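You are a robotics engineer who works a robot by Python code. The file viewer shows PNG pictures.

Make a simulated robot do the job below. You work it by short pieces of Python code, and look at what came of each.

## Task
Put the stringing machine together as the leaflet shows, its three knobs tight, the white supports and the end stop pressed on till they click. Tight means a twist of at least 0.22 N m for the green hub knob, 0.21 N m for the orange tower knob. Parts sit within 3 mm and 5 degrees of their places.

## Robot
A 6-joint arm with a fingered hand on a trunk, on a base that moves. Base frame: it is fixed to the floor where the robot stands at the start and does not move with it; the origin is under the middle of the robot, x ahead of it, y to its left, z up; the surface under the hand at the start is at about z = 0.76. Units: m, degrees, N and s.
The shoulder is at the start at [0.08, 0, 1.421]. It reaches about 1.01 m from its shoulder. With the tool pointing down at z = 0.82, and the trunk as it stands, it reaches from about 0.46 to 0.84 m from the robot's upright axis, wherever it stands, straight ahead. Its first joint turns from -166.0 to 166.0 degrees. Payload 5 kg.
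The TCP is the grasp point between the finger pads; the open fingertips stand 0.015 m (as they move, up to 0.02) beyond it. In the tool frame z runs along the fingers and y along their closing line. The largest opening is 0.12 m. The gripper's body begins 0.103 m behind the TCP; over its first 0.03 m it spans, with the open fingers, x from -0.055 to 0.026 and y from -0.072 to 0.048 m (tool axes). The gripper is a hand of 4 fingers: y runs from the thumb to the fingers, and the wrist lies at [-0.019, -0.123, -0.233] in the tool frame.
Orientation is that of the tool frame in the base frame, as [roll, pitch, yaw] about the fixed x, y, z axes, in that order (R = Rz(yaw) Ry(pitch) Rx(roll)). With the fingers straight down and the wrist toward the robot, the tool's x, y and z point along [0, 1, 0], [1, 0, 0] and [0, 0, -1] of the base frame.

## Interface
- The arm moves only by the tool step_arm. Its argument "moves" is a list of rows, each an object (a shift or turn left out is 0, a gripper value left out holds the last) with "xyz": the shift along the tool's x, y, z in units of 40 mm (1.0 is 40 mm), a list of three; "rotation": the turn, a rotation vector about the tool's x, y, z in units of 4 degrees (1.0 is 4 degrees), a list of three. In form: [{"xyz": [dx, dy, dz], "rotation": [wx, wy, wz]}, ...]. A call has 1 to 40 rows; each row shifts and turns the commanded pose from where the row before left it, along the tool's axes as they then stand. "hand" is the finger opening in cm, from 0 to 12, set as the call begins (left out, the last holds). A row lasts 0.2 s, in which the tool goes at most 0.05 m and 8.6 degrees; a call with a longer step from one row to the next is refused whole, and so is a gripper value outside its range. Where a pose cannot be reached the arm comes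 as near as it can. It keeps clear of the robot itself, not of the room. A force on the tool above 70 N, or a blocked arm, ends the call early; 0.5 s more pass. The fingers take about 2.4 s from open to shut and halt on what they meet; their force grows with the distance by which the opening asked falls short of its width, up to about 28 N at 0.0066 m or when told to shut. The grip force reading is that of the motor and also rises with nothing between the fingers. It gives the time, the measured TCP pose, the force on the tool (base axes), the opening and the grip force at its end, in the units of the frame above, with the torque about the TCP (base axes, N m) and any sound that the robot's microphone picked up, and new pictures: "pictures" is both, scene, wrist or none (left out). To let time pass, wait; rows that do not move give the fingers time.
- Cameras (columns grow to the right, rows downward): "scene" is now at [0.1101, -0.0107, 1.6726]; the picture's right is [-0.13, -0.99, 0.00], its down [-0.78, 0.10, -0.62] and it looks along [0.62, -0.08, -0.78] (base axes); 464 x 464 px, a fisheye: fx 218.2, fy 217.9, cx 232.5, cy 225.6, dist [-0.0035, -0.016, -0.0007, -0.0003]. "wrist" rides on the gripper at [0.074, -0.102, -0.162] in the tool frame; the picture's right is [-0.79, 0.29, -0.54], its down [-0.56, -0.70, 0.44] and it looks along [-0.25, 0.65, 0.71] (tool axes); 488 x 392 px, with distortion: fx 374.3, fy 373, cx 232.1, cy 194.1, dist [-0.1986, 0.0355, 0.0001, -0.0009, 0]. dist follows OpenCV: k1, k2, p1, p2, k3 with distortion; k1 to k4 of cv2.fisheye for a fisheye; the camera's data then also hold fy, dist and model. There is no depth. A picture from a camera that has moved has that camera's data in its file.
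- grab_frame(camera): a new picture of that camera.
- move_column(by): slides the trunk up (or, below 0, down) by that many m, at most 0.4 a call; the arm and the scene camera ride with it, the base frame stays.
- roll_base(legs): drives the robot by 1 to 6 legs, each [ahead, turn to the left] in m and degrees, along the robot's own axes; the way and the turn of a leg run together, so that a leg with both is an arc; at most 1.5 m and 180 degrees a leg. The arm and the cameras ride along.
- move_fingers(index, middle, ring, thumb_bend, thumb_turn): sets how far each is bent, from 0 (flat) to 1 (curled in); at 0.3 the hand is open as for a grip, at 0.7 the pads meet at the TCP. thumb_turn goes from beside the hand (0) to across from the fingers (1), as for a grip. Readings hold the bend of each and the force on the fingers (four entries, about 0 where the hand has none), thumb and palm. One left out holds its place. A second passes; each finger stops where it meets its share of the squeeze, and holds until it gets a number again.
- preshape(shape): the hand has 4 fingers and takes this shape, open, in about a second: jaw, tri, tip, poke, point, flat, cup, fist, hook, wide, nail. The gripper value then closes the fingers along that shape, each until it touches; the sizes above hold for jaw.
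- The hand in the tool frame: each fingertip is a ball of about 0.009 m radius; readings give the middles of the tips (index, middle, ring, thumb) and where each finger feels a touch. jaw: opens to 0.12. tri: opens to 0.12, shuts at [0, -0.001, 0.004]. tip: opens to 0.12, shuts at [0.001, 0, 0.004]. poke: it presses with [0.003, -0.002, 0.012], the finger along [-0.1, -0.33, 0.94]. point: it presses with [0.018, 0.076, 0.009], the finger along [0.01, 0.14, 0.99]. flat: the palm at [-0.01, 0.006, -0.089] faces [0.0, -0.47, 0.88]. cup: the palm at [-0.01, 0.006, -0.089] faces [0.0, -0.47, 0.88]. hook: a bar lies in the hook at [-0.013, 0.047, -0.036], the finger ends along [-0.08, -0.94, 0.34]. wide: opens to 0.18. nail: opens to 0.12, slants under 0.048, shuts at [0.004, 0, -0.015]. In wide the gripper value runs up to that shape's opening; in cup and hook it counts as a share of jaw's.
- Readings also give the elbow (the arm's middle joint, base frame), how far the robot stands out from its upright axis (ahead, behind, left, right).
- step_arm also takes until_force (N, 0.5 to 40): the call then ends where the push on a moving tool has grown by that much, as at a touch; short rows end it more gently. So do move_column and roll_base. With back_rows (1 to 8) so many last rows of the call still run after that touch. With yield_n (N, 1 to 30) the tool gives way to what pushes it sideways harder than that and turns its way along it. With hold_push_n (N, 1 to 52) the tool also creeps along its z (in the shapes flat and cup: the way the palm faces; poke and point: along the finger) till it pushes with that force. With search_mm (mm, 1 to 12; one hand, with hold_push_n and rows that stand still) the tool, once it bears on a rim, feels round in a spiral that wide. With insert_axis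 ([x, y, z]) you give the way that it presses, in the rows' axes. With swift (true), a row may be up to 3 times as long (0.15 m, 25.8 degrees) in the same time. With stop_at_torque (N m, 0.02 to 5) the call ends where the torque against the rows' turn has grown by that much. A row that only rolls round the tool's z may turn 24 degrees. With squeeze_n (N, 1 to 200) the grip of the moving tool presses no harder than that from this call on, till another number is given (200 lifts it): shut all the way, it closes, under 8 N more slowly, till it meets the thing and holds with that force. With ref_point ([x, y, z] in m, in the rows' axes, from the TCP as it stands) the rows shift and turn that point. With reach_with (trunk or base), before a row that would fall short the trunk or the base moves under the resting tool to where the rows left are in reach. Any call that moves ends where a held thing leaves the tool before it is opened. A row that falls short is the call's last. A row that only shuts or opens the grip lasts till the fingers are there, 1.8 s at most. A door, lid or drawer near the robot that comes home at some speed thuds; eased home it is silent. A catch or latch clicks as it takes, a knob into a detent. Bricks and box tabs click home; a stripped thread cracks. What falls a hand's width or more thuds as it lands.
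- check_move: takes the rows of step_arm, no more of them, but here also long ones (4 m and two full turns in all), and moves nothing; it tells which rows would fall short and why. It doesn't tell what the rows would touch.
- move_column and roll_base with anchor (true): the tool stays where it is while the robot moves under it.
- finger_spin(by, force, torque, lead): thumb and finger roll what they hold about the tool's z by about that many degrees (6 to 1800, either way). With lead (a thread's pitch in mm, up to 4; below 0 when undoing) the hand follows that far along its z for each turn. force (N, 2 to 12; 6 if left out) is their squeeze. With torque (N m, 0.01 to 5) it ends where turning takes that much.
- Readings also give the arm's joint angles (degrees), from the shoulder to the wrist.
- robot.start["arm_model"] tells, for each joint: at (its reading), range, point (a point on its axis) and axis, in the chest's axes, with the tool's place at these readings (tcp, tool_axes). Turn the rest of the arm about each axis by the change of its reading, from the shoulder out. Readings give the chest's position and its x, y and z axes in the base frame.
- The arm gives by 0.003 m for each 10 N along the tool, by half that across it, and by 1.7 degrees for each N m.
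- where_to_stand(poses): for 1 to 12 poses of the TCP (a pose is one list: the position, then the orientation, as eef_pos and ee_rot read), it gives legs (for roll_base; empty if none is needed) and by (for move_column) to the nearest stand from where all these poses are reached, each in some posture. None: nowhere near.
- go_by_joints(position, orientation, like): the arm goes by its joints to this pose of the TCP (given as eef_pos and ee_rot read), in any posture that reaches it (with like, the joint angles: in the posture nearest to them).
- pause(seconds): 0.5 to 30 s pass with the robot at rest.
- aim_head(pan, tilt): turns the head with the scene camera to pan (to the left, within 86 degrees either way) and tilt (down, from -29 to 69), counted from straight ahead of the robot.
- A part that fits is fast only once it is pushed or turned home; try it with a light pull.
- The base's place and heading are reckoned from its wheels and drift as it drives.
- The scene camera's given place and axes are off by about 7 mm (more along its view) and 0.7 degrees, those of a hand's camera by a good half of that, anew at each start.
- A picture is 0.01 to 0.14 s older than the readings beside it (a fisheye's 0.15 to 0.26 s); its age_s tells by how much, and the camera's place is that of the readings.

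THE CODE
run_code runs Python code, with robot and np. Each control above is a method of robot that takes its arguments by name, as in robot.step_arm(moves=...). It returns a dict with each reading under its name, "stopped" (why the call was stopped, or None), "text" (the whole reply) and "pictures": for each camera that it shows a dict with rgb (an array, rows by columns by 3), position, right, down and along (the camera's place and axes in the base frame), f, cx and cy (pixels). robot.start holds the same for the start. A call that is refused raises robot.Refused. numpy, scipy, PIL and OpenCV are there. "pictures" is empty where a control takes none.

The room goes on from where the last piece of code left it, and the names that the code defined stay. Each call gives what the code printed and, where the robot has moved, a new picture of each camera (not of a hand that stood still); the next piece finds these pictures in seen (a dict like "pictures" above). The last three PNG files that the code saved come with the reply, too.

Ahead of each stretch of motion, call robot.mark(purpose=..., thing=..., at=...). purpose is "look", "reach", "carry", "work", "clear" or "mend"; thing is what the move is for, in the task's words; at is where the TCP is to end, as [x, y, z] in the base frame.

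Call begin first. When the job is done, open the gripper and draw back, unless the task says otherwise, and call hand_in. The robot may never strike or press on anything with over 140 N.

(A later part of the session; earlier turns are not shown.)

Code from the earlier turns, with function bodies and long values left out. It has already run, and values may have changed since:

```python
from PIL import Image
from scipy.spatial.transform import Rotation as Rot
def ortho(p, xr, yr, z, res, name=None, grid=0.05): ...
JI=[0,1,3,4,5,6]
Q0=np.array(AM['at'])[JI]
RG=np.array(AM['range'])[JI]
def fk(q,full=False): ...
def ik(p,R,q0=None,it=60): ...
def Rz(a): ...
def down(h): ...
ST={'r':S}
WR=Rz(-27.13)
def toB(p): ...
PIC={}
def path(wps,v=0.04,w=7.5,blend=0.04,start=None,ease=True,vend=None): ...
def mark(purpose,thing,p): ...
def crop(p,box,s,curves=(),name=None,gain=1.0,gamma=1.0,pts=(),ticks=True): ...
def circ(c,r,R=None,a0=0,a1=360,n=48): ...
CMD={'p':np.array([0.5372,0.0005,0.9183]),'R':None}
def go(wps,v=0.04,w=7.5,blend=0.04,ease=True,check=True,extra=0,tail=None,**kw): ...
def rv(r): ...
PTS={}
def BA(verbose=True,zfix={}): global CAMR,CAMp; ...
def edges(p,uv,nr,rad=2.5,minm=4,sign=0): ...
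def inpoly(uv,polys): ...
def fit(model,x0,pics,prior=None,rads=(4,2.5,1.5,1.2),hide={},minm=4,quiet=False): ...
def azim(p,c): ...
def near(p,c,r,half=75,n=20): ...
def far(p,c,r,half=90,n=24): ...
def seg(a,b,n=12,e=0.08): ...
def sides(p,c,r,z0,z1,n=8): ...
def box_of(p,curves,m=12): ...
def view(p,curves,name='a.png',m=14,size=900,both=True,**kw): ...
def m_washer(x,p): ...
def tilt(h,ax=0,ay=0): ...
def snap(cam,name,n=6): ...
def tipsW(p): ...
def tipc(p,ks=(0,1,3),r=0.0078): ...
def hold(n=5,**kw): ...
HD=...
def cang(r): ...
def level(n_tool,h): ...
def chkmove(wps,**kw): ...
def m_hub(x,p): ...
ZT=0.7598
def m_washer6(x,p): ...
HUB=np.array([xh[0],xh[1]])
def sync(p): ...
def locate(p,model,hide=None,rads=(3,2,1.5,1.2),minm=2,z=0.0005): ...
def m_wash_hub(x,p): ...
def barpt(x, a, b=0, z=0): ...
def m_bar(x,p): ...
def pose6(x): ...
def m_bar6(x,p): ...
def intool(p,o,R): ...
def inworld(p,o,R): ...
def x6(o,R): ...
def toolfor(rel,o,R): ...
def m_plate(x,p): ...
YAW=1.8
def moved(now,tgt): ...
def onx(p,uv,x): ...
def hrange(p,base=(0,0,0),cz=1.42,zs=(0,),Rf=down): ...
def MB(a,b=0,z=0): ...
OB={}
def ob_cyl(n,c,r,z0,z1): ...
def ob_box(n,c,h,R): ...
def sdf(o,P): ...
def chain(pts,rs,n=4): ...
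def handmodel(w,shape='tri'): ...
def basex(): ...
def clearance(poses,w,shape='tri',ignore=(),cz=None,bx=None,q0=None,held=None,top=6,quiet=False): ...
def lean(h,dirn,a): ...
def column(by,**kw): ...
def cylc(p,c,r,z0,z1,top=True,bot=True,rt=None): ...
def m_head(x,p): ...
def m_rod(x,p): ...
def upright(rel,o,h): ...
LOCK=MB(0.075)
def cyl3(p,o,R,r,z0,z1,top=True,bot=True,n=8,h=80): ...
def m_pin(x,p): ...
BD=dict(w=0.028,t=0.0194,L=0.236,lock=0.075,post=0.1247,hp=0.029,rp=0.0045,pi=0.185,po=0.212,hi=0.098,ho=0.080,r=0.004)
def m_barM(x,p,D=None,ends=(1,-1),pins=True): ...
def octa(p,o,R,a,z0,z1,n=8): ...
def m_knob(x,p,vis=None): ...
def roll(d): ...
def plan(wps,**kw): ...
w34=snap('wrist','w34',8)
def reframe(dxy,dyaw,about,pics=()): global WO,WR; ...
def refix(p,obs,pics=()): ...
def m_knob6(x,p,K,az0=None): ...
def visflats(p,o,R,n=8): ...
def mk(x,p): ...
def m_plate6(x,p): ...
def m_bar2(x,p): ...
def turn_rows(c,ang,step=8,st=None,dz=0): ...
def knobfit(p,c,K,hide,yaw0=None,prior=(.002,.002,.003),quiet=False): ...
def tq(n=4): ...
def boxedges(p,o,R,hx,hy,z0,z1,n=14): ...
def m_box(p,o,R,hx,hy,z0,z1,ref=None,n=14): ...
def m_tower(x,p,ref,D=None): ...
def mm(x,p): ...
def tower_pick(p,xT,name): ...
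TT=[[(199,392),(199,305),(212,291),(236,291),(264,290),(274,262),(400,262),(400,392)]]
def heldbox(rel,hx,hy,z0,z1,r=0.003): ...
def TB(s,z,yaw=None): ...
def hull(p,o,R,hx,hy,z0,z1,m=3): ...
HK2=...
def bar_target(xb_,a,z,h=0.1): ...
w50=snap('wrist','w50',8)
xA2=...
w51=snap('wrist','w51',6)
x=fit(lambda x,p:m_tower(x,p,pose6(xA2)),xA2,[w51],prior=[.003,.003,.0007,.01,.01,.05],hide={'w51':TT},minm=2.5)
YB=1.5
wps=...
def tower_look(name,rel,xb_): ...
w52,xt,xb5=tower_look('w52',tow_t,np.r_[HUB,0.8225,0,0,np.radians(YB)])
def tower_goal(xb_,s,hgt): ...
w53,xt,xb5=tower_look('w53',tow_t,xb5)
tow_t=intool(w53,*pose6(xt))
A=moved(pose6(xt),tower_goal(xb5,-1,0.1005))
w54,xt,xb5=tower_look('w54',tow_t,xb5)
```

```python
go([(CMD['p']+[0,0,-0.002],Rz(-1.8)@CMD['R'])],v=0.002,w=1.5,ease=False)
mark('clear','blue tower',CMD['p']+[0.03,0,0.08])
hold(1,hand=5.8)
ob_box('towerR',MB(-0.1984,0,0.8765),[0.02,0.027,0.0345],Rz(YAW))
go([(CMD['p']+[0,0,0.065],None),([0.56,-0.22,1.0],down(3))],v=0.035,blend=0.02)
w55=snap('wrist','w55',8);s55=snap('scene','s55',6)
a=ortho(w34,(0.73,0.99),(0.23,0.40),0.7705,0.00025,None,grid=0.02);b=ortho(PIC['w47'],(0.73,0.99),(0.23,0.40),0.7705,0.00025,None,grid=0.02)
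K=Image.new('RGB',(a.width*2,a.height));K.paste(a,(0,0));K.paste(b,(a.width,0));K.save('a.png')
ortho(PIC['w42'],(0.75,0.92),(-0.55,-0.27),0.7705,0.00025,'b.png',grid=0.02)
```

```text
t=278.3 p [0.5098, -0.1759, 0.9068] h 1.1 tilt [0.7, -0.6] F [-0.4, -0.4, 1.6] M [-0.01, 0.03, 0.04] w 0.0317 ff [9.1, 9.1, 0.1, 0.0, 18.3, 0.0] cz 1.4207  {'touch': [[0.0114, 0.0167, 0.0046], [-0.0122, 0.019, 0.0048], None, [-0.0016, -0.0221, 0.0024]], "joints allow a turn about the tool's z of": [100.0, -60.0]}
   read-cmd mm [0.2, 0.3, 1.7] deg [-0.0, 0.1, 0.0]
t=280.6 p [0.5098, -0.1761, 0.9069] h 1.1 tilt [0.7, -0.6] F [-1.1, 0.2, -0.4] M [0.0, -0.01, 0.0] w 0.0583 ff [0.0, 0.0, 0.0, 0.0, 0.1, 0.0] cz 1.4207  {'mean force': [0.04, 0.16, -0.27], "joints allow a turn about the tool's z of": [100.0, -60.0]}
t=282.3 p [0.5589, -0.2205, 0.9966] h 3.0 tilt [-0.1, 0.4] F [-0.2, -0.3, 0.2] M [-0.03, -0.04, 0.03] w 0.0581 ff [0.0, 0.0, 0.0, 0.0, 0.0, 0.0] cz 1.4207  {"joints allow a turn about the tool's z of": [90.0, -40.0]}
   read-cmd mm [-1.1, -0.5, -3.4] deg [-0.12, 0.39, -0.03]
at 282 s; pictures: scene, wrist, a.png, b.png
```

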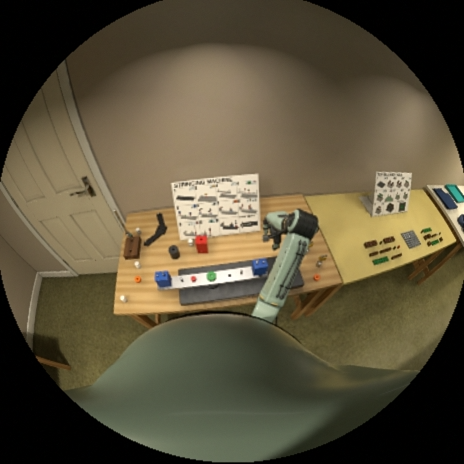

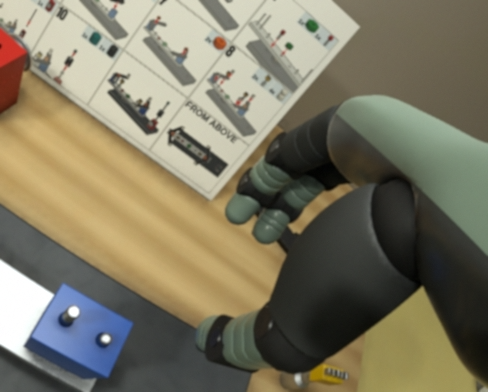

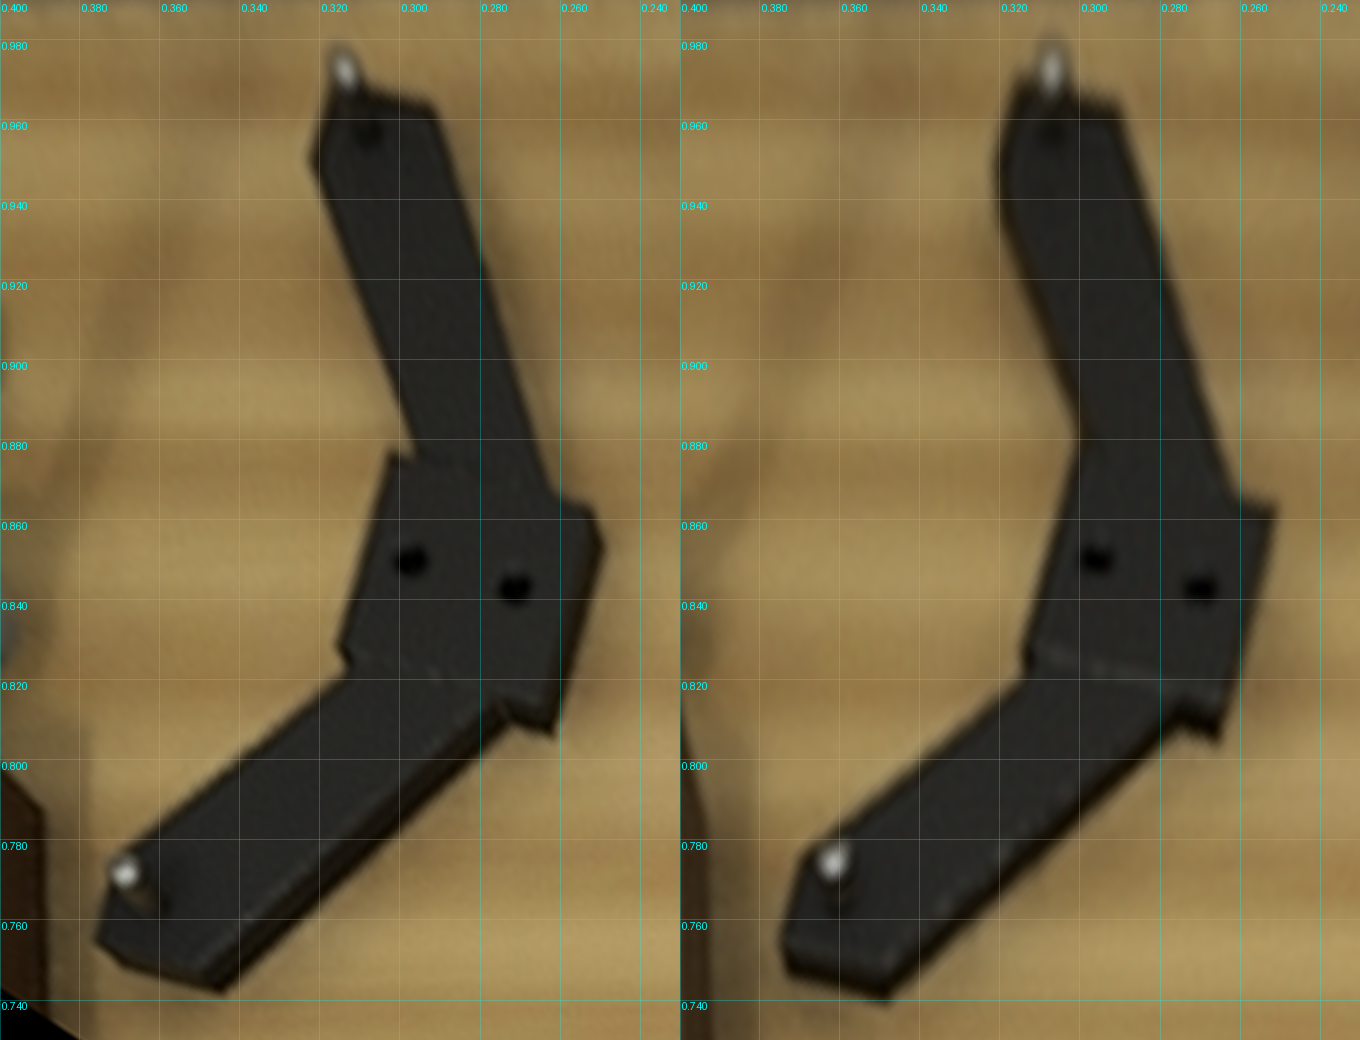

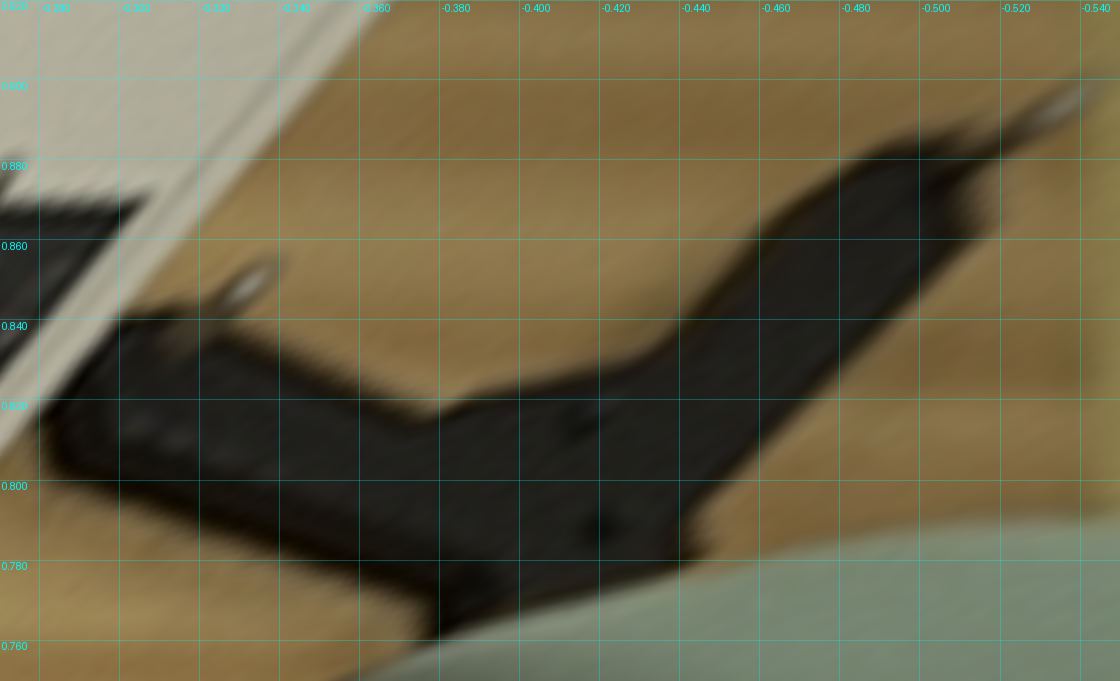

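```python
VD=dict(hs=0.0255,hw=0.025,T=0.0105,si=0.019,s1=0.0635,t1=0.092,t2=0.11,s2=0.039,so=-0.016,ps=0.0515,pt=0.100,d=0.0136,rh=0.0042,ph=0.013)
def vpoly(D):
    h=[(D['hs'],D['hw']),(D['si'],D['hw']),(D['s1'],D['t1']),(D['s1'],D['t2']),(D['s2'],D['t2']),(D['so'],D['hw']),(-D['hs'],D['hw'])]
    return h+[(a,-b) for a,b in h[::-1]]   # counter-clockwise
def m_V(x,p,ref,D=None):
    """silhouette edges: bottom edge where the wall faces the camera, else the top edge"""
    D=D or VD;o,R=pose6(x);P_=vpoly(D);P0_=vpoly(VD);cl=ref[1].T@(p['position']-ref[0]);out=[]
    for i in range(len(P_)):
        a,b=np.array(P0_[i]),np.array(P0_[(i+1)%len(P_)]);Ln=np.linalg.norm(b-a)
        if Ln<0.012:continue
        nrm=np.array([(b-a)[1],-(b-a)[0]]);z=0 if np.dot(cl[:2]-a,nrm)>0 else D['T']
        out.append(seg(o+R@[*P_[i],z],o+R@[*P_[(i+1)%len(P_)],z],int(Ln/0.003)+3,0.18))
    out+=[circ(o+R@[s*D['d'],0,D['T']],D['rh'],R,n=16) for s in(1,-1)]
    return out
xV1=np.array([0.8465,0.284,ZT,0,0,np.radians(75)]);keys=['hs','hw','T','si','s1','t1','t2','s2','so','rh']
def mm(x,p):
    D=dict(VD);D.update(zip(keys,x[3:13]));k=VP.index(p['name']);sh=x[13+2*k:15+2*k]
    return m_V([x[0]+sh[0],x[1]+sh[1],ZT,0,0,x[2]],p,pose6(xV1),D)
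VP=['w34','w47','w49','w45','w46','w33']
x=fit(mm,[*xV1[:2],xV1[5]]+[VD[k] for k in keys]+[0]*12,[PIC[n] for n in VP],prior=[.003,.003,.05]+[.003]*9+[.001]+[.001]*12)
VD.update(zip(keys,x[3:13]));xV1=np.array([x[0],x[1],ZT,0,0,x[2]]);print({k:round(v,4) for k,v in VD.items()},np.degrees(x[2]))
view(w34,mm(x,w34),size=1200,both=False,gamma=0.7)
o,R=pose6(xV1);print([(R.T@(PTS[k]-o)).round(4) for k in('V1n','V1f')])
xV2=np.array([0.801,-0.418,ZT,0,0,np.radians(13)])
xV2=fit(lambda x,p:m_V([x[0],x[1],ZT,0,0,x[2]],p,pose6(xV2)),xV2[[0,1,5]],[PIC['w43'],PIC['s44']],prior=[.005,.005,.05]);xV2=np.array([xV2[0],xV2[1],ZT,0,0,xV2[2]]);print(np.degrees(xV2[5]))
view(PIC['w43'],m_V(xV2,PIC['w43'],pose6(xV2)),'b.png',size=700,both=False,gamma=0.7)
```

```text
fit [0.8456, 0.2832, 1.3017, 0.0264, 0.0251, 0.0105, 0.0186, 0.0654, 0.0904, 0.1124, 0.0385, -0.0156, 0.0037, 0.0003, 0.001, 0.0007, -0.0003, 0.0006, -0.0015, -0.0003, 0.0003, 0.0001, -0.0008, -0.0017, 0.0012] sd(e-3) [0.41, 0.41, 0.46, 0.04, 2.18, 0.09, 1.56, 0.08, 0.17, 0.09, 0.09, 1.35, 0.06, 0.41, 0.41, 0.41, 0.41, 0.41, 0.41, 0.41, 0.41, 0.41, 0.41, 0.41, 0.41] n 1325 med px 0.11
{'hs': np.float64(0.0264), 'hw': np.float64(0.0251), 'T': np.float64(0.0105), 'si': np.float64(0.0186), 's1': np.float64(0.0654), 't1': np.float64(0.0904), 't2': np.float64(0.1124), 's2': np.float64(0.0385), 'so': np.float64(-0.0156), 'ps': 0.0515, 'pt': 0.1, 'd': 0.0136, 'rh': np.float64(0.0037), 'ph': 0.013} 74.58107771718755
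[array([0.0524, 0.1011, 0.0237]), array([ 0.0517, -0.0983,  0.0239])]
fit [0.801, -0.4194, 0.2146] sd(e-3) [0.08, 0.22, 1.72] n 464 med px 0.15
12.293285268036598
at 282 s; pictures: a.png, b.png
```

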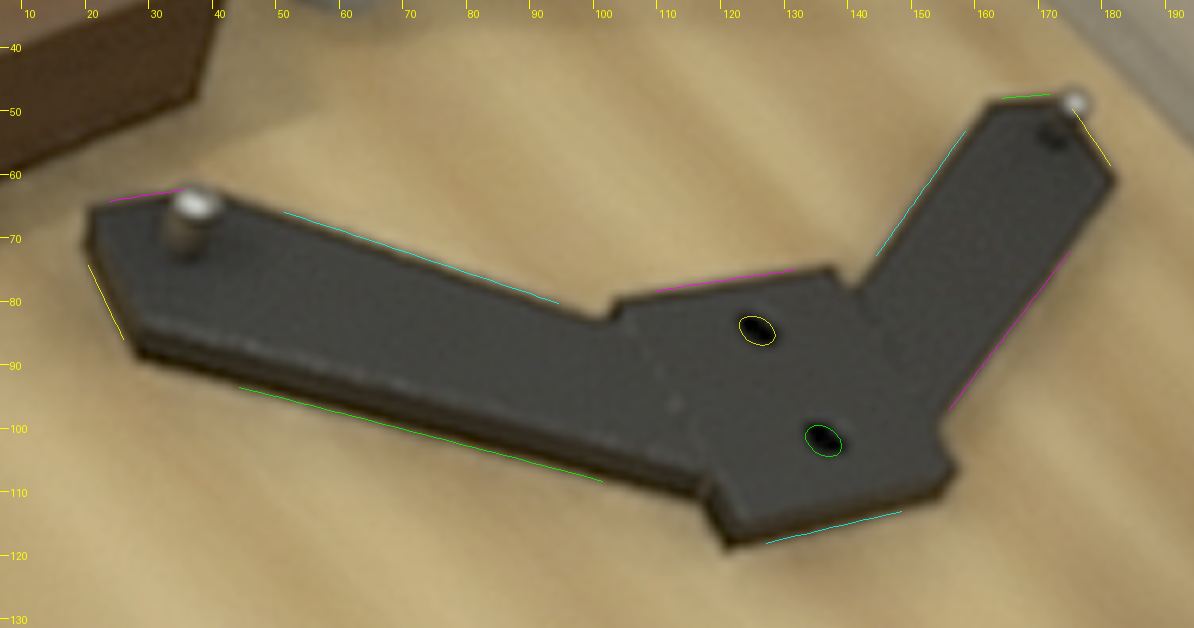

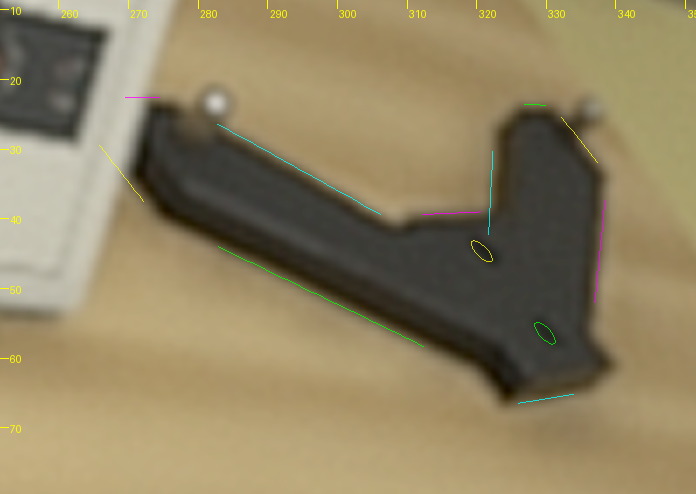

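```python
def margins(p,h,bx,cz,zs,by=0,byaw=0,Rf=down):
    Rb_=Rz(byaw);pl=Rb_.T@(np.array(p)-[bx,by,cz]);az=np.degrees(np.arctan2(pl[1],pl[0]-0.08));q=Q0.copy();q[0]=-az;hh=h-byaw
    for k in np.linspace(0,1,12):q,e=ik(pl+[0,0,zs[0]],Rf(az+(hh-az)*k),q,30)
    out=[]
    for z in zs:
        q,e=ik(pl+[0,0,z],Rf(hh),q,60);out.append((e,np.minimum(q-RG[:,0],RG[:,1]-q).min(),fk(q,True)[2][2][0]))
    out=np.array(out);return 'ok m%.0f ex%.2f'%(out[:,1].min(),out[:,2].min()) if out[:,0].max()<3e-4 else '--'
for name,p,h,zs in [('R',MB(-0.1984,0,0.925),91.8,(0,0.06)),('L',MB(0.1984,0,0.925),-88.2,(0,0.06))]:
    for bx in(0.06,0,-0.06,-0.12,-0.18):print(name,bx,{cz:margins(p,h,bx,cz,zs) for cz in(1.42,1.49,1.555)})
for name,p,h,zs in [('V2',[*xV2[:2],0.775],12.3,(0,0.07)),('V1',[*xV1[:2],0.775],74.6,(0,0.07))]:
    for bx in(0.06,0.1,0.14,0.18,0.22):print(name,bx,{cz:margins(p,h,bx,cz,zs) for cz in(1.42,1.36,1.3,1.24)})
```

```text
R 0.06 {1.42: '--', 1.49: '--', 1.555: '--'}
R 0 {1.42: '--', 1.49: '--', 1.555: '--'}
R -0.06 {1.42: '--', 1.49: '--', 1.555: 'ok m3 ex0.29'}
R -0.12 {1.42: '--', 1.49: 'ok m2 ex0.35', 1.555: '--'}
R -0.18 {1.42: 'ok m4 ex0.40', 1.49: '--', 1.555: '--'}
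L 0.06 {1.42: '--', 1.49: '--', 1.555: '--'}
L 0 {1.42: '--', 1.49: '--', 1.555: '--'}
L -0.06 {1.42: '--', 1.49: '--', 1.555: '--'}
L -0.12 {1.42: '--', 1.49: '--', 1.555: 'ok m6 ex0.31'}
L -0.18 {1.42: '--', 1.49: 'ok m6 ex0.36', 1.555: '--'}
V2 0.06 {1.42: '--', 1.36: '--', 1.3: '--', 1.24: '--'}
V2 0.1 {1.42: '--', 1.36: '--', 1.3: 'ok m23 ex0.33', 1.24: 'ok m32 ex0.33'}
V2 0.14 {1.42: '--', 1.36: 'ok m24 ex0.30', 1.3: 'ok m33 ex0.30', 1.24: 'ok m26 ex0.30'}
V2 0.18 {1.42: '--', 1.36: 'ok m36 ex0.27', 1.3: 'ok m28 ex0.27', 1.24: 'ok m21 ex0.28'}
V2 0.22 {1.42: 'ok m37 ex0.25', 1.36: 'ok m31 ex0.25', 1.3: 'ok m24 ex0.25', 1.24: 'ok m17 ex0.25'}
V1 0.06 {1.42: '--', 1.36: '--', 1.3: '--', 1.24: 'ok m22 ex0.44'}
V1 0.1 {1.42: '--', 1.36: '--', 1.3: 'ok m34 ex0.40', 1.24: 'ok m26 ex0.40'}
V1 0.14 {1.42: '--', 1.36: 'ok m36 ex0.36', 1.3: 'ok m28 ex0.36', 1.24: 'ok m21 ex0.36'}
V1 0.18 {1.42: 'ok m40 ex0.32', 1.36: 'ok m32 ex0.32', 1.3: 'ok m24 ex0.32', 1.24: 'ok m18 ex0.33'}
V1 0.22 {1.42: 'ok m37 ex0.28', 1.36: 'ok m29 ex0.28', 1.3: 'ok m21 ex0.29', 1.24: 'ok m14 ex0.30'}
at 282 s; pictures: none, as the robot has not moved
```

```python
def polar(r_,rel,dz):
    """smallest joint margin for tool down at distance r from the shoulder, relative heading rel, dz below the shoulder"""
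    q=Q0.copy();q[0]=0
    for k in np.linspace(0,1,10):q,e=ik(np.array([0.08+r_,0,-dz]),down(rel*k),q,30)
    if e>3e-4:return -1
    return np.minimum(q-RG[:,0],RG[:,1]-q).min()
for rel in(70,80,90,100,-70,-80,-90,-100):
    print('rel',rel)
    for dzs,n in(((0.435,0.495),1.42),((0.505,0.565),1.49),((0.57,0.63),1.555)):
        print('  cz',n,' '.join('%.2f:%3.0f'%(r_,min(polar(r_,rel,dz) for dz in dzs)) for r_ in(0.35,0.4,0.45,0.5,0.55,0.6,0.65,0.7)))
```

```text
rel 70
  cz 1.42 0.35: -1 0.40: -1 0.45: -1 0.50:  1 0.55:  5 0.60: 10 0.65: 15 0.70: 23
  cz 1.49 0.35:  1 0.40:  4 0.45:  6 0.50:  9 0.55: 13 0.60: 18 0.65: 24 0.70: -1
  cz 1.555 0.35: 10 0.40: 12 0.45: 14 0.50: 17 0.55: 21 0.60: 26 0.65: -1 0.70: -1
rel 80
  cz 1.42 0.35: -1 0.40: -1 0.45: -1 0.50: -1 0.55:  1 0.60:  6 0.65: 13 0.70: -1
  cz 1.49 0.35: -1 0.40: -1 0.45:  2 0.50:  5 0.55:  9 0.60: 14 0.65: 21 0.70: -1
  cz 1.555 0.35:  5 0.40:  7 0.45: 10 0.50: 13 0.55: 17 0.60: 23 0.65: -1 0.70: -1
rel 90
  cz 1.42 0.35: -1 0.40: -1 0.45: -1 0.50: -1 0.55: -1 0.60:  3 0.65: 10 0.70: -1
  cz 1.49 0.35: -1 0.40: -1 0.45: -1 0.50:  1 0.55:  5 0.60: 11 0.65: -1 0.70: -1
  cz 1.555 0.35: -1 0.40:  2 0.45:  5 0.50:  9 0.55: 13 0.60: 20 0.65: -1 0.70: -1
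rel 100
  cz 1.42 0.35: -1 0.40: -1 0.45: -1 0.50: -1 0.55: -1 0.60: -1 0.65:  9 0.70: -1
  cz 1.49 0.35: -1 0.40: -1 0.45: -1 0.50: -1 0.55:  2 0.60:  8 0.65: -1 0.70: -1
  cz 1.555 0.35: -1 0.40: -1 0.45:  1 0.50:  5 0.55: 10 0.60: -1 0.65: -1 0.70: -1
rel -70
  cz 1.42 0.35: -1 0.40: -1 0.45: -1 0.50: -1 0.55:  3 0.60:  7 0.65: 12 0.70: 18
  cz 1.49 0.35:  1 0.40:  3 0.45:  5 0.50:  8 0.55: 11 0.60: 15 0.65: 20 0.70: 26
  cz 1.555 0.35: 10 0.40: 12 0.45: 14 0.50: 16 0.55: 19 0.60: 23 0.65: 28 0.70: -1
rel -80
  cz 1.42 0.35: -1 0.40: -1 0.45: -1 0.50: -1 0.55: -1 0.60:  3 0.65:  8 0.70: 15
  cz 1.49 0.35: -1 0.40: -1 0.45: -1 0.50:  3 0.55:  6 0.60: 10 0.65: 16 0.70: 21
  cz 1.555 0.35:  4 0.40:  6 0.45:  8 0.50: 11 0.55: 14 0.60: 19 0.65: 25 0.70: -1
rel -90
  cz 1.42 0.35: -1 0.40: -1 0.45: -1 0.50: -1 0.55: -1 0.60: -1 0.65:  4 0.70: 12
  cz 1.49 0.35: -1 0.40: -1 0.45: -1 0.50: -1 0.55:  2 0.60:  6 0.65: 12 0.70: -1
  cz 1.555 0.35: -1 0.40:  0 0.45:  3 0.50:  6 0.55: 10 0.60: 15 0.65: -1 0.70: -1
rel -100
  cz 1.42 0.35: -1 0.40: -1 0.45: -1 0.50: -1 0.55: -1 0.60: -1 0.65:  1 0.70: -1
  cz 1.49 0.35: -1 0.40: -1 0.45: -1 0.50: -1 0.55: -1 0.60:  3 0.65: 10 0.70: -1
  cz 1.555 0.35: -1 0.40: -1 0.45: -1 0.50:  1 0.55:  6 0.60: 12 0.65: -1 0.70: -1
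at 282 s; pictures: none, as the robot has not moved
```

```python
import inspect
sync(w55)
print(OB.keys())
print(VD, BD, xV1, xV2, xb5)
print(CMD)
```

```text
dict_keys(['table', 'wall', 'plate', 'bar', 'pin_iL', 'pin_oL', 'postL', 'pin_iR', 'pin_oR', 'postR', 'leaflet', 'holder', 'rod', 'collar', 'white1', 'white2', 'white3', 'white4', 'orange1', 'orange2', 'stop', 'weight', 'block', 'clamp1', 'clamp2', 'redpin', 'green', 'towerL', 'towerR'])
{'hs': np.float64(0.02641609036145453), 'hw': np.float64(0.025060314987132844), 'T': np.float64(0.010480673151968), 'si': np.float64(0.01860384374329219), 's1': np.float64(0.06542290415248407), 't1': np.float64(0.09043729562974831), 't2': np.float64(0.11235922834312655), 's2': np.float64(0.038493365943360856), 'so': np.float64(-0.01562779995370225), 'ps': 0.0515, 'pt': 0.1, 'd': 0.0136, 'rh': np.float64(0.0036528299758897234), 'ph': 0.013} {'w': 0.028, 't': 0.0194, 'L': np.float64(0.23509308688483602), 'lock': 0.075, 'post': np.float64(0.12492444916294922), 'hp': np.float64(0.027661203772964486), 'rp': np.float64(0.004596976976712843), 'pi': np.float64(0.18480443342470415), 'po': np.float64(0.21198139744362096), 'hi': np.float64(0.0975207529870259), 'ho': np.float64(0.0770317190118063), 'r': np.float64(0.0035789566612067416)} [0.8456259  0.2831571  0.7598     0.         0.         1.30168537] [ 0.80104706 -0.41941462  0.7598      0.          0.          0.2145583 ] [ 4.99735647e-01  2.26678610e-02  8.23537325e-01  2.31651544e-03
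 -3.98758699e-04  3.30532096e-02]
{'p': array([ 0.55887062, -0.2207212 ,  0.99756819]), 'R': array([[-0.05192348,  0.99863605, -0.00547591],
       [ 0.99864977,  0.05191381, -0.00189299],
       [-0.00160613, -0.0055668 , -0.99998322]])}
at 282 s; pictures: none, as the robot has not moved
```

```python
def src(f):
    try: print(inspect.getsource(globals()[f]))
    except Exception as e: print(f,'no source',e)
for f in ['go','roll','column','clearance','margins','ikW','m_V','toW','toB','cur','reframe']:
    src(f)
```

```text
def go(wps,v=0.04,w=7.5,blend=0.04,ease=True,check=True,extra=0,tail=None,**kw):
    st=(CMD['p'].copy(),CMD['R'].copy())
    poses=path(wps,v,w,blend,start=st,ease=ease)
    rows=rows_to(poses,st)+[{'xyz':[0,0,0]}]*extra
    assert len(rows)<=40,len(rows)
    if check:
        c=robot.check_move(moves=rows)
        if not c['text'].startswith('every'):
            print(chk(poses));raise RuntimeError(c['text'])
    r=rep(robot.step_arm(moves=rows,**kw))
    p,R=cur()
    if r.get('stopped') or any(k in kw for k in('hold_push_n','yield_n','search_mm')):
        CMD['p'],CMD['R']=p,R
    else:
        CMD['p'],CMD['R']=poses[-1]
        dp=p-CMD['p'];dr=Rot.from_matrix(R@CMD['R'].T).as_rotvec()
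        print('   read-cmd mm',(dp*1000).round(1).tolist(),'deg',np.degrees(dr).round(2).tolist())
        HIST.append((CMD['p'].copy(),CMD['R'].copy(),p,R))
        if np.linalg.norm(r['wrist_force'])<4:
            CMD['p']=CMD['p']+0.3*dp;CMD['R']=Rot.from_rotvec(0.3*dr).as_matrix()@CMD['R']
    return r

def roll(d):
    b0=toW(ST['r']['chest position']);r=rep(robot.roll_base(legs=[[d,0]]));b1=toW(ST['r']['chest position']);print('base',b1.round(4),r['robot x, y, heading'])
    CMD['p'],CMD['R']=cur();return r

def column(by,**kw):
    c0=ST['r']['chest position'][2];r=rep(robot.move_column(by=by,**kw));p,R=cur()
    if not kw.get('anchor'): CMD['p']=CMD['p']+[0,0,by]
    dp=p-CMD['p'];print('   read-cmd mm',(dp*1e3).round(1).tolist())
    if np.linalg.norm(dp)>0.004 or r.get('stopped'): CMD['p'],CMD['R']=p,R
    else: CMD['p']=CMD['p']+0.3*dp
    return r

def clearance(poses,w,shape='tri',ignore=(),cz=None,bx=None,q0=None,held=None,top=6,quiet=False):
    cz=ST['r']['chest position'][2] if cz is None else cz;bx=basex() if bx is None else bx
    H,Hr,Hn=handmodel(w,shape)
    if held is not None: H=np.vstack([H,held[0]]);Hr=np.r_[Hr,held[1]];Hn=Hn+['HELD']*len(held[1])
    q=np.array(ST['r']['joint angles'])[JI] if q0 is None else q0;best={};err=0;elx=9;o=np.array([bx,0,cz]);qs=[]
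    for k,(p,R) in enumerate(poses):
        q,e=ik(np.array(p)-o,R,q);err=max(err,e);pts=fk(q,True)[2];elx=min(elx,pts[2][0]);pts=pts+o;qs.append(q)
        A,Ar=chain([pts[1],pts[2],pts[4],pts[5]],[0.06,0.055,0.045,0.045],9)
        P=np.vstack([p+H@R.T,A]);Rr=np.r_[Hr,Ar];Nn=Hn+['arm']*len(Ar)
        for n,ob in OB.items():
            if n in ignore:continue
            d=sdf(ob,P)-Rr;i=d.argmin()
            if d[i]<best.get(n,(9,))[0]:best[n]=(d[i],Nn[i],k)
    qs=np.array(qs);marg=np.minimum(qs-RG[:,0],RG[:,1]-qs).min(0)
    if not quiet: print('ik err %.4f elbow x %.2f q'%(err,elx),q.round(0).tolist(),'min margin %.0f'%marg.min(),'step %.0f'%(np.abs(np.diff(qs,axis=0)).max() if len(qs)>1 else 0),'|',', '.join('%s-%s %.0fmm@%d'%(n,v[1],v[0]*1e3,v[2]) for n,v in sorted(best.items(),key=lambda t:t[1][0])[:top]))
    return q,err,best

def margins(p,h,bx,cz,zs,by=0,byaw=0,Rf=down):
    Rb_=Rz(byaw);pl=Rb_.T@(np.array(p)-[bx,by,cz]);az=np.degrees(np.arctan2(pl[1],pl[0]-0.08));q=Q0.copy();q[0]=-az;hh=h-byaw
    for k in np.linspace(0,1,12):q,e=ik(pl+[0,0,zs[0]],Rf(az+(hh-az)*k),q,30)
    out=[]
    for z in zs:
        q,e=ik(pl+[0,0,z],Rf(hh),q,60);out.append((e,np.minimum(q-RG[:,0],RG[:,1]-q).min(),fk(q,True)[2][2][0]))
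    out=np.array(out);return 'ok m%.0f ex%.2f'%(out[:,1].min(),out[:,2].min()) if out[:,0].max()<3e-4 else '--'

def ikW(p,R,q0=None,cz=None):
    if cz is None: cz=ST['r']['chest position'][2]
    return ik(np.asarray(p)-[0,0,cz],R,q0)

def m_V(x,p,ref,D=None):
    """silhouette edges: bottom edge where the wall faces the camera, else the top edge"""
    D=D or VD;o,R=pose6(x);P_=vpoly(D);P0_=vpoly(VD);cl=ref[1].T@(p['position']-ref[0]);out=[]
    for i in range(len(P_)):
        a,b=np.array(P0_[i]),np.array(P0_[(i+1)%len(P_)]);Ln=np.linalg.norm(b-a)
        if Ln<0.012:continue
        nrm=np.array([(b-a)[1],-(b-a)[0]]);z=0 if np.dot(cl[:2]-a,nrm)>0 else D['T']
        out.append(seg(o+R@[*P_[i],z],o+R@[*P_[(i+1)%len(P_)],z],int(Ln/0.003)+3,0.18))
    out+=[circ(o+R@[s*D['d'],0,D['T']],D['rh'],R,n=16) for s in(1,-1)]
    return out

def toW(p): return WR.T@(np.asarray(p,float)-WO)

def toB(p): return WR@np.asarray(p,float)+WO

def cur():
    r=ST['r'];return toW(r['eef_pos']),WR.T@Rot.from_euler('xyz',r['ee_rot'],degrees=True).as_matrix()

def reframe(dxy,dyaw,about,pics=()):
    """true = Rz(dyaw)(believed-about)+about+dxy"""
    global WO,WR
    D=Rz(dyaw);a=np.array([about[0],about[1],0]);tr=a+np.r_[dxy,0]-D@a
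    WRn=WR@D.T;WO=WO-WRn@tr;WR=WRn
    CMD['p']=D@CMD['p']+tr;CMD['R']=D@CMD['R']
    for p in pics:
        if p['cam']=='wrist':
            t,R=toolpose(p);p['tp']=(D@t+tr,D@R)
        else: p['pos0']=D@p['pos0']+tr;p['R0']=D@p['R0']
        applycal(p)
at 282 s; pictures: none, as the robot has not moved
```

```python
from PIL import Image
print(list(PIC.keys()))
Image.fromarray(np.clip(s55['rgb'],0,255).astype(np.uint8)).resize((1160,1160),Image.LANCZOS).save('a.png')
Image.fromarray(np.clip(w55['rgb'],0,255).astype(np.uint8)).resize((1220,980),Image.LANCZOS).save('b.png')
import os
print([f for f in os.listdir('.') if f.endswith('.png')])
```

```text
['s1', 'w1', 'w2', 's2', 'w3', 'w4', 's4', 'w5', 'w6', 'w7', 'w8', 'w9', 'w10', 'w11', 'w12', 'w13', 'w14', 'w15', 'w16', 'w17', 'w18', 'w19', 'w20', 'w21', 's21', 'w22', 'w23', 'w24', 'w25', 'w26', 'w27', 's27', 'w28', 'w29', 'w30', 'w31', 'w32', 'w33', 'w34', 's34', 'w35', 'w36', 'w37', 'w38', 'w39', 'w40', 'w41', 'w42', 'w43', 'w44', 's44', 'w45', 'w46', 'w47', 'w48', 'w49', 'w50', 'w51', 'w52', 'w53', 'w54', 'w55', 's55']
['a.png', 'c.png', 'b.png']
at 282 s; pictures: a.png, b.png
```

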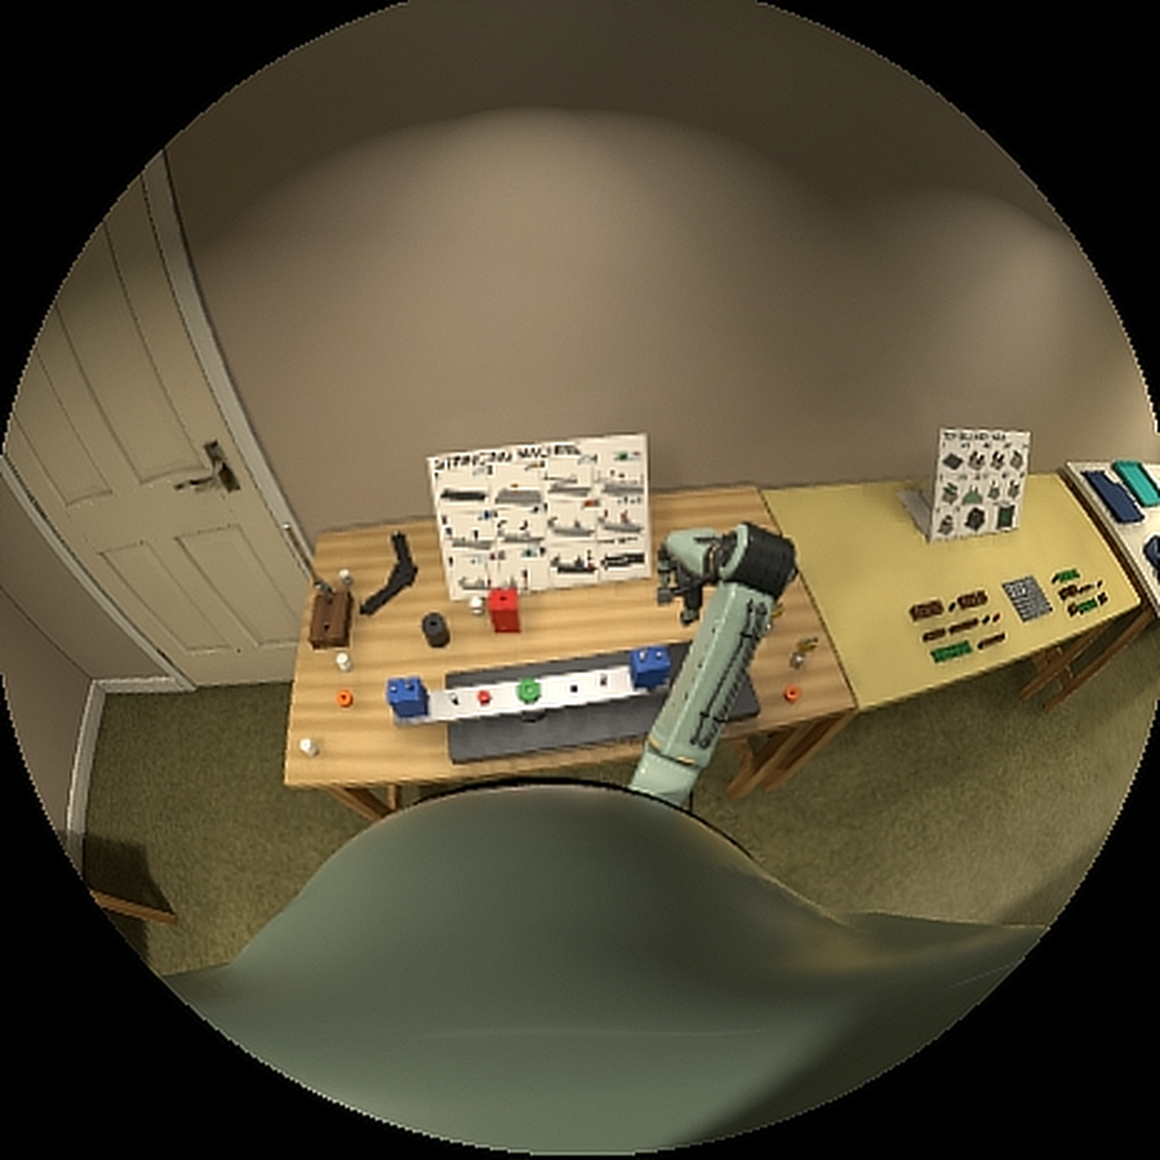

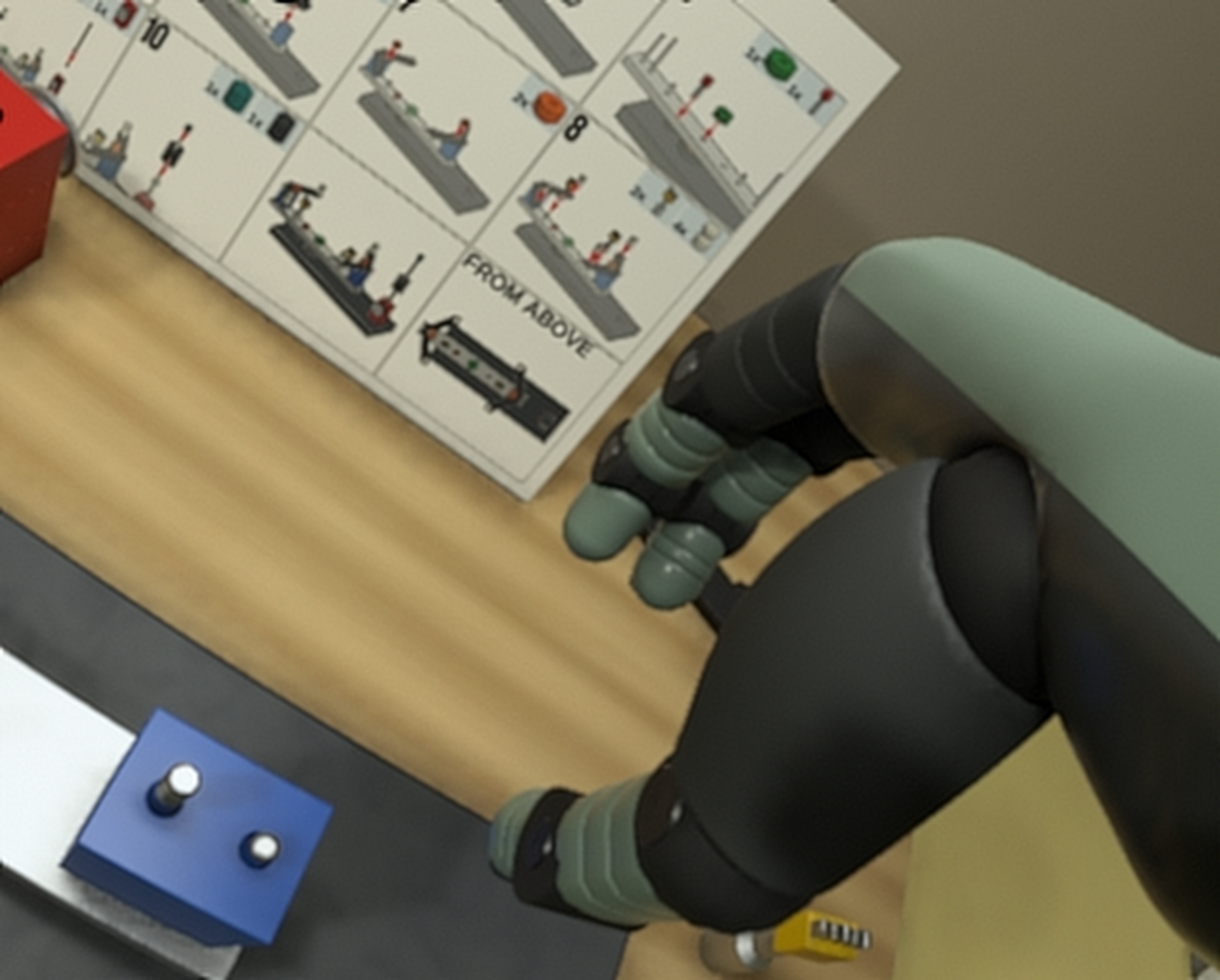

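```python
print(np.round(vpoly(VD),4).tolist())
print(RG.tolist(),JI)
TR=MB(-0.1984,0,0);TL=MB(0.1984,0,0);print(TR,TL)
def marg2(p,h,bx,cz,zs,by=0,byaw=0,Rf=down):
    Rb_=Rz(byaw);pl=Rb_.T@(np.array(p)-[bx,by,cz]);az=np.degrees(np.arctan2(pl[1],pl[0]-0.08));q=Q0.copy();q[0]=-az;hh=h-byaw
    for k in np.linspace(0,1,12):q,e=ik(pl+[0,0,zs[0]],Rf(az+(hh-az)*k),q,30)
    out=[]
    for z in zs:
        q,e=ik(pl+[0,0,z],Rf(hh),q,60);m=np.minimum(q-RG[:,0],RG[:,1]-q);out.append((e,m.min(),m.argmin()))
    out=np.array(out);i=out[:,1].argmin()
    return ('m%2.0f(j%d)'%(out[i,1],out[i,2]) if out[:,0].max()<3e-4 else '  --   '),q
for nm,T,h in(('R',TR,91.8),('L',TL,-88.2)):
    for cz in(1.42,1.48,1.52,1.555):
        print(nm,cz,[ (bx,marg2(T,h,bx,cz,(0.925,0.975))[0]) for bx in(-0.03,-0.06,-0.09,-0.12,-0.15,-0.18,-0.21,-0.24)])
for nm,T,h in(('R',TR,91.8),('L',TL,-88.2)):
    ps=[np.r_[toB(T+[0,0,z]),Rot.from_matrix(WR@down(h)).as_euler('xyz',degrees=True)].tolist() for z in(0.925,0.985)]
    print(robot.where_to_stand(poses=ps)['text'])
```

```text
[[0.0264, 0.0251], [0.0186, 0.0251], [0.0654, 0.0904], [0.0654, 0.1124], [0.0385, 0.1124], [-0.0156, 0.0251], [-0.0264, 0.0251], [-0.0264, -0.0251], [-0.0156, -0.0251], [0.0385, -0.1124], [0.0654, -0.1124], [0.0654, -0.0904], [0.0186, -0.0251], [0.0264, -0.0251]]
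[[-164.0, 164.0], [-66.0, 124.0], [2.0, 147.0], [-164.0, 164.0], [-115.0, 115.0], [-172.0, 172.0]] [0, 1, 3, 4, 5, 6]
[ 0.50724853 -0.17468219  0.        ] [0.49478474 0.22192202 0.        ]
R 1.42 [(-0.03, '  --   '), (-0.06, '  --   '), (-0.09, '  --   '), (-0.12, '  --   '), (-0.15, '  --   '), (-0.18, 'm 5(j4)'), (-0.21, '  --   '), (-0.24, '  --   ')]
R 1.48 [(-0.03, '  --   '), (-0.06, '  --   '), (-0.09, '  --   '), (-0.12, 'm 2(j4)'), (-0.15, 'm 7(j4)'), (-0.18, '  --   '), (-0.21, '  --   '), (-0.24, '  --   ')]
R 1.52 [(-0.03, '  --   '), (-0.06, '  --   '), (-0.09, 'm 3(j4)'), (-0.12, 'm 8(j4)'), (-0.15, '  --   '), (-0.18, '  --   '), (-0.21, '  --   '), (-0.24, '  --   ')]
R 1.555 [(-0.03, 'm 1(j4)'), (-0.06, 'm 4(j4)'), (-0.09, 'm 8(j4)'), (-0.12, '  --   '), (-0.15, '  --   '), (-0.18, '  --   '), (-0.21, '  --   '), (-0.24, '  --   ')]
L 1.42 [(-0.03, '  --   '), (-0.06, '  --   '), (-0.09, '  --   '), (-0.12, '  --   '), (-0.15, '  --   '), (-0.18, '  --   '), (-0.21, 'm 4(j4)'), (-0.24, '  --   ')]
L 1.48 [(-0.03, '  --   '), (-0.06, '  --   '), (-0.09, '  --   '), (-0.12, '  --   '), (-0.15, 'm 1(j4)'), (-0.18, 'm 6(j4)'), (-0.21, '  --   '), (-0.24, '  --   ')]
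L 1.52 [(-0.03, '  --   '), (-0.06, '  --   '), (-0.09, '  --   '), (-0.12, 'm 2(j4)'), (-0.15, 'm 7(j4)'), (-0.18, '  --   '), (-0.21, '  --   '), (-0.24, '  --   ')]
L 1.555 [(-0.03, '  --   '), (-0.06, '  --   '), (-0.09, 'm 3(j4)'), (-0.12, 'm 7(j4)'), (-0.15, '  --   '), (-0.18, '  --   '), (-0.21, '  --   '), (-0.24, '  --   ')]
legs: [[0.0, -90.0], [0.225, 0.0], [0.0, 90.0]]
by: 0.1
legs: [[0.0, -71.6], [-0.2372, 0.0], [0.0, 71.6]]
by: 0.1
at 282 s; pictures: scene, wrist
```

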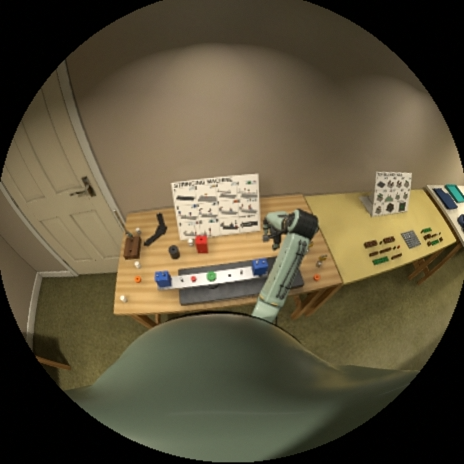

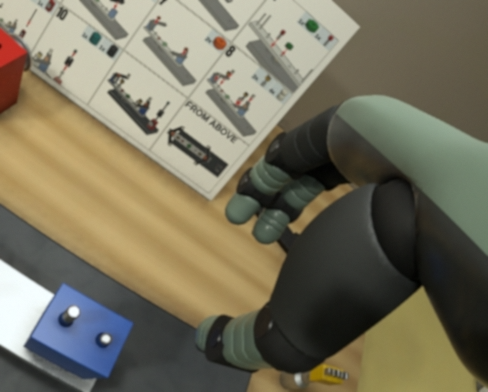

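```python
for bx in(-0.05,-0.06,-0.07,-0.08,-0.09):
    print('R',bx,[ (z,)+tuple(np.round(v,0).tolist() if i else v for i,v in enumerate(marg2(TR,91.8,bx,1.555,(z,)))) for z in(0.925,0.96,1.0)])
for bx in(-0.09,-0.10,-0.11,-0.12):
    print('L',bx,[ (z,)+tuple(np.round(v,0).tolist() if i else v for i,v in enumerate(marg2(TL,-88.2,bx,1.555,(z,)))) for z in(0.925,0.96,1.0)])
PV2=np.r_[xV2[:2],0];hV2=np.degrees(xV2[5])
for bx,cz in((0.1,1.30),(0.12,1.32),(0.12,1.30),(0.13,1.32)):
    print(bx,cz,marg2(PV2,hV2,bx,cz,(0.775,0.82)))
p0=CMD['p']+[0.12,0,0]
poses=path([(PV2+[0,0,0.93],down(hV2))],0.04,7.5,0.04,start=(p0,CMD['R']))
clearance(poses,0.072,cz=1.42,bx=0.115)
clearance([(PV2+[0,0,z],down(hV2)) for z in(0.82,0.8,0.776)],0.072,cz=1.31,bx=0.115,ignore=('table',))
print(basex(),ST['r']['robot x, y, heading'])
```

```text
R -0.05 [(0.925, 'm11(j4)', [31.0, 32.0, 53.0, 32.0, -104.0, -120.0]), (0.96, 'm 5(j4)', [31.0, 31.0, 60.0, 33.0, -110.0, -116.0]), (1.0, '  --   ', [31.0, 31.0, 67.0, 34.0, -115.0, -112.0])]
R -0.06 [(0.925, 'm12(j4)', [30.0, 34.0, 49.0, 32.0, -103.0, -120.0]), (0.96, 'm 6(j4)', [30.0, 32.0, 58.0, 33.0, -109.0, -117.0]), (1.0, 'm 1(j4)', [30.0, 32.0, 65.0, 34.0, -114.0, -112.0])]
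R -0.07 [(0.925, 'm14(j4)', [30.0, 36.0, 46.0, 32.0, -101.0, -121.0]), (0.96, 'm 8(j4)', [30.0, 34.0, 55.0, 32.0, -107.0, -117.0]), (1.0, 'm 2(j4)', [30.0, 34.0, 62.0, 34.0, -113.0, -113.0])]
R -0.08 [(0.925, 'm16(j4)', [29.0, 38.0, 42.0, 31.0, -99.0, -121.0]), (0.96, 'm 9(j4)', [29.0, 36.0, 51.0, 32.0, -106.0, -117.0]), (1.0, 'm 3(j4)', [29.0, 35.0, 59.0, 34.0, -112.0, -113.0])]
R -0.09 [(0.925, 'm18(j4)', [29.0, 40.0, 37.0, 31.0, -97.0, -122.0]), (0.96, 'm11(j4)', [29.0, 38.0, 48.0, 32.0, -104.0, -118.0]), (1.0, 'm 4(j4)', [29.0, 37.0, 56.0, 34.0, -111.0, -113.0])]
L -0.09 [(0.925, 'm12(j4)', [-36.0, 34.0, 49.0, -31.0, -103.0, 122.0]), (0.96, 'm 6(j4)', [-36.0, 33.0, 57.0, -32.0, -109.0, 118.0]), (1.0, '  --   ', [-36.0, 32.0, 65.0, -34.0, -115.0, 114.0])]
L -0.1 [(0.925, 'm13(j4)', [-35.0, 36.0, 45.0, -31.0, -102.0, 122.0]), (0.96, 'm 7(j4)', [-35.0, 34.0, 54.0, -32.0, -108.0, 118.0]), (1.0, 'm 1(j4)', [-35.0, 34.0, 62.0, -33.0, -114.0, 114.0])]
L -0.11 [(0.925, 'm15(j4)', [-34.0, 38.0, 41.0, -31.0, -100.0, 123.0]), (0.96, 'm 8(j4)', [-34.0, 36.0, 51.0, -32.0, -107.0, 119.0]), (1.0, 'm 2(j4)', [-34.0, 35.0, 59.0, -33.0, -113.0, 114.0])]
L -0.12 [(0.925, 'm17(j4)', [-34.0, 40.0, 37.0, -31.0, -98.0, 123.0]), (0.96, 'm10(j4)', [-34.0, 38.0, 48.0, -32.0, -105.0, 119.0]), (1.0, 'm 4(j4)', [-34.0, 37.0, 56.0, -33.0, -111.0, 115.0])]
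0.1 1.3 ('m23(j2)', array([ 42.60420079,  52.18657934,  39.60759539,  31.31595757,
       -71.28846862, -59.7043986 ]))
0.12 1.32 ('m29(j2)', array([ 43.75922543,  48.51711424,  43.55522038,  31.63194235,
       -72.1275809 , -60.58812275]))
0.12 1.3 ('m36(j2)', array([ 43.75942552,  48.2868922 ,  47.36107179,  31.08657241,
       -75.18179281, -58.64935411]))
0.13 1.32 ('m34(j2)', array([ 44.35583211,  46.69488448,  47.12076128,  31.53911347,
       -73.9252819 , -60.16419073]))
ik err 0.0000 elbow x 0.21 q [43.0, 49.0, 44.0, 31.0, -73.0, -60.0] min margin 17 step 12 | leaflet-finger 99mm@4, clamp1-thumb 130mm@6, pin_iR-arm 131mm@2, towerR-thumb 132mm@0, pin_oR-thumb 143mm@0, table-finger 156mm@8
ik err 0.0000 elbow x 0.32 q [43.0, 51.0, 32.0, 33.0, -65.0, -65.0] min margin 30 step 7 | clamp1-arm 93mm@2, pin_iR-arm 108mm@0, pin_oR-arm 114mm@0, towerR-arm 117mm@0, leaflet-finger 133mm@0, plate-camera 142mm@2
-0.001854957943126456 [0.3, 0.321, -26.8]
at 282 s; pictures: none, as the robot has not moved
```

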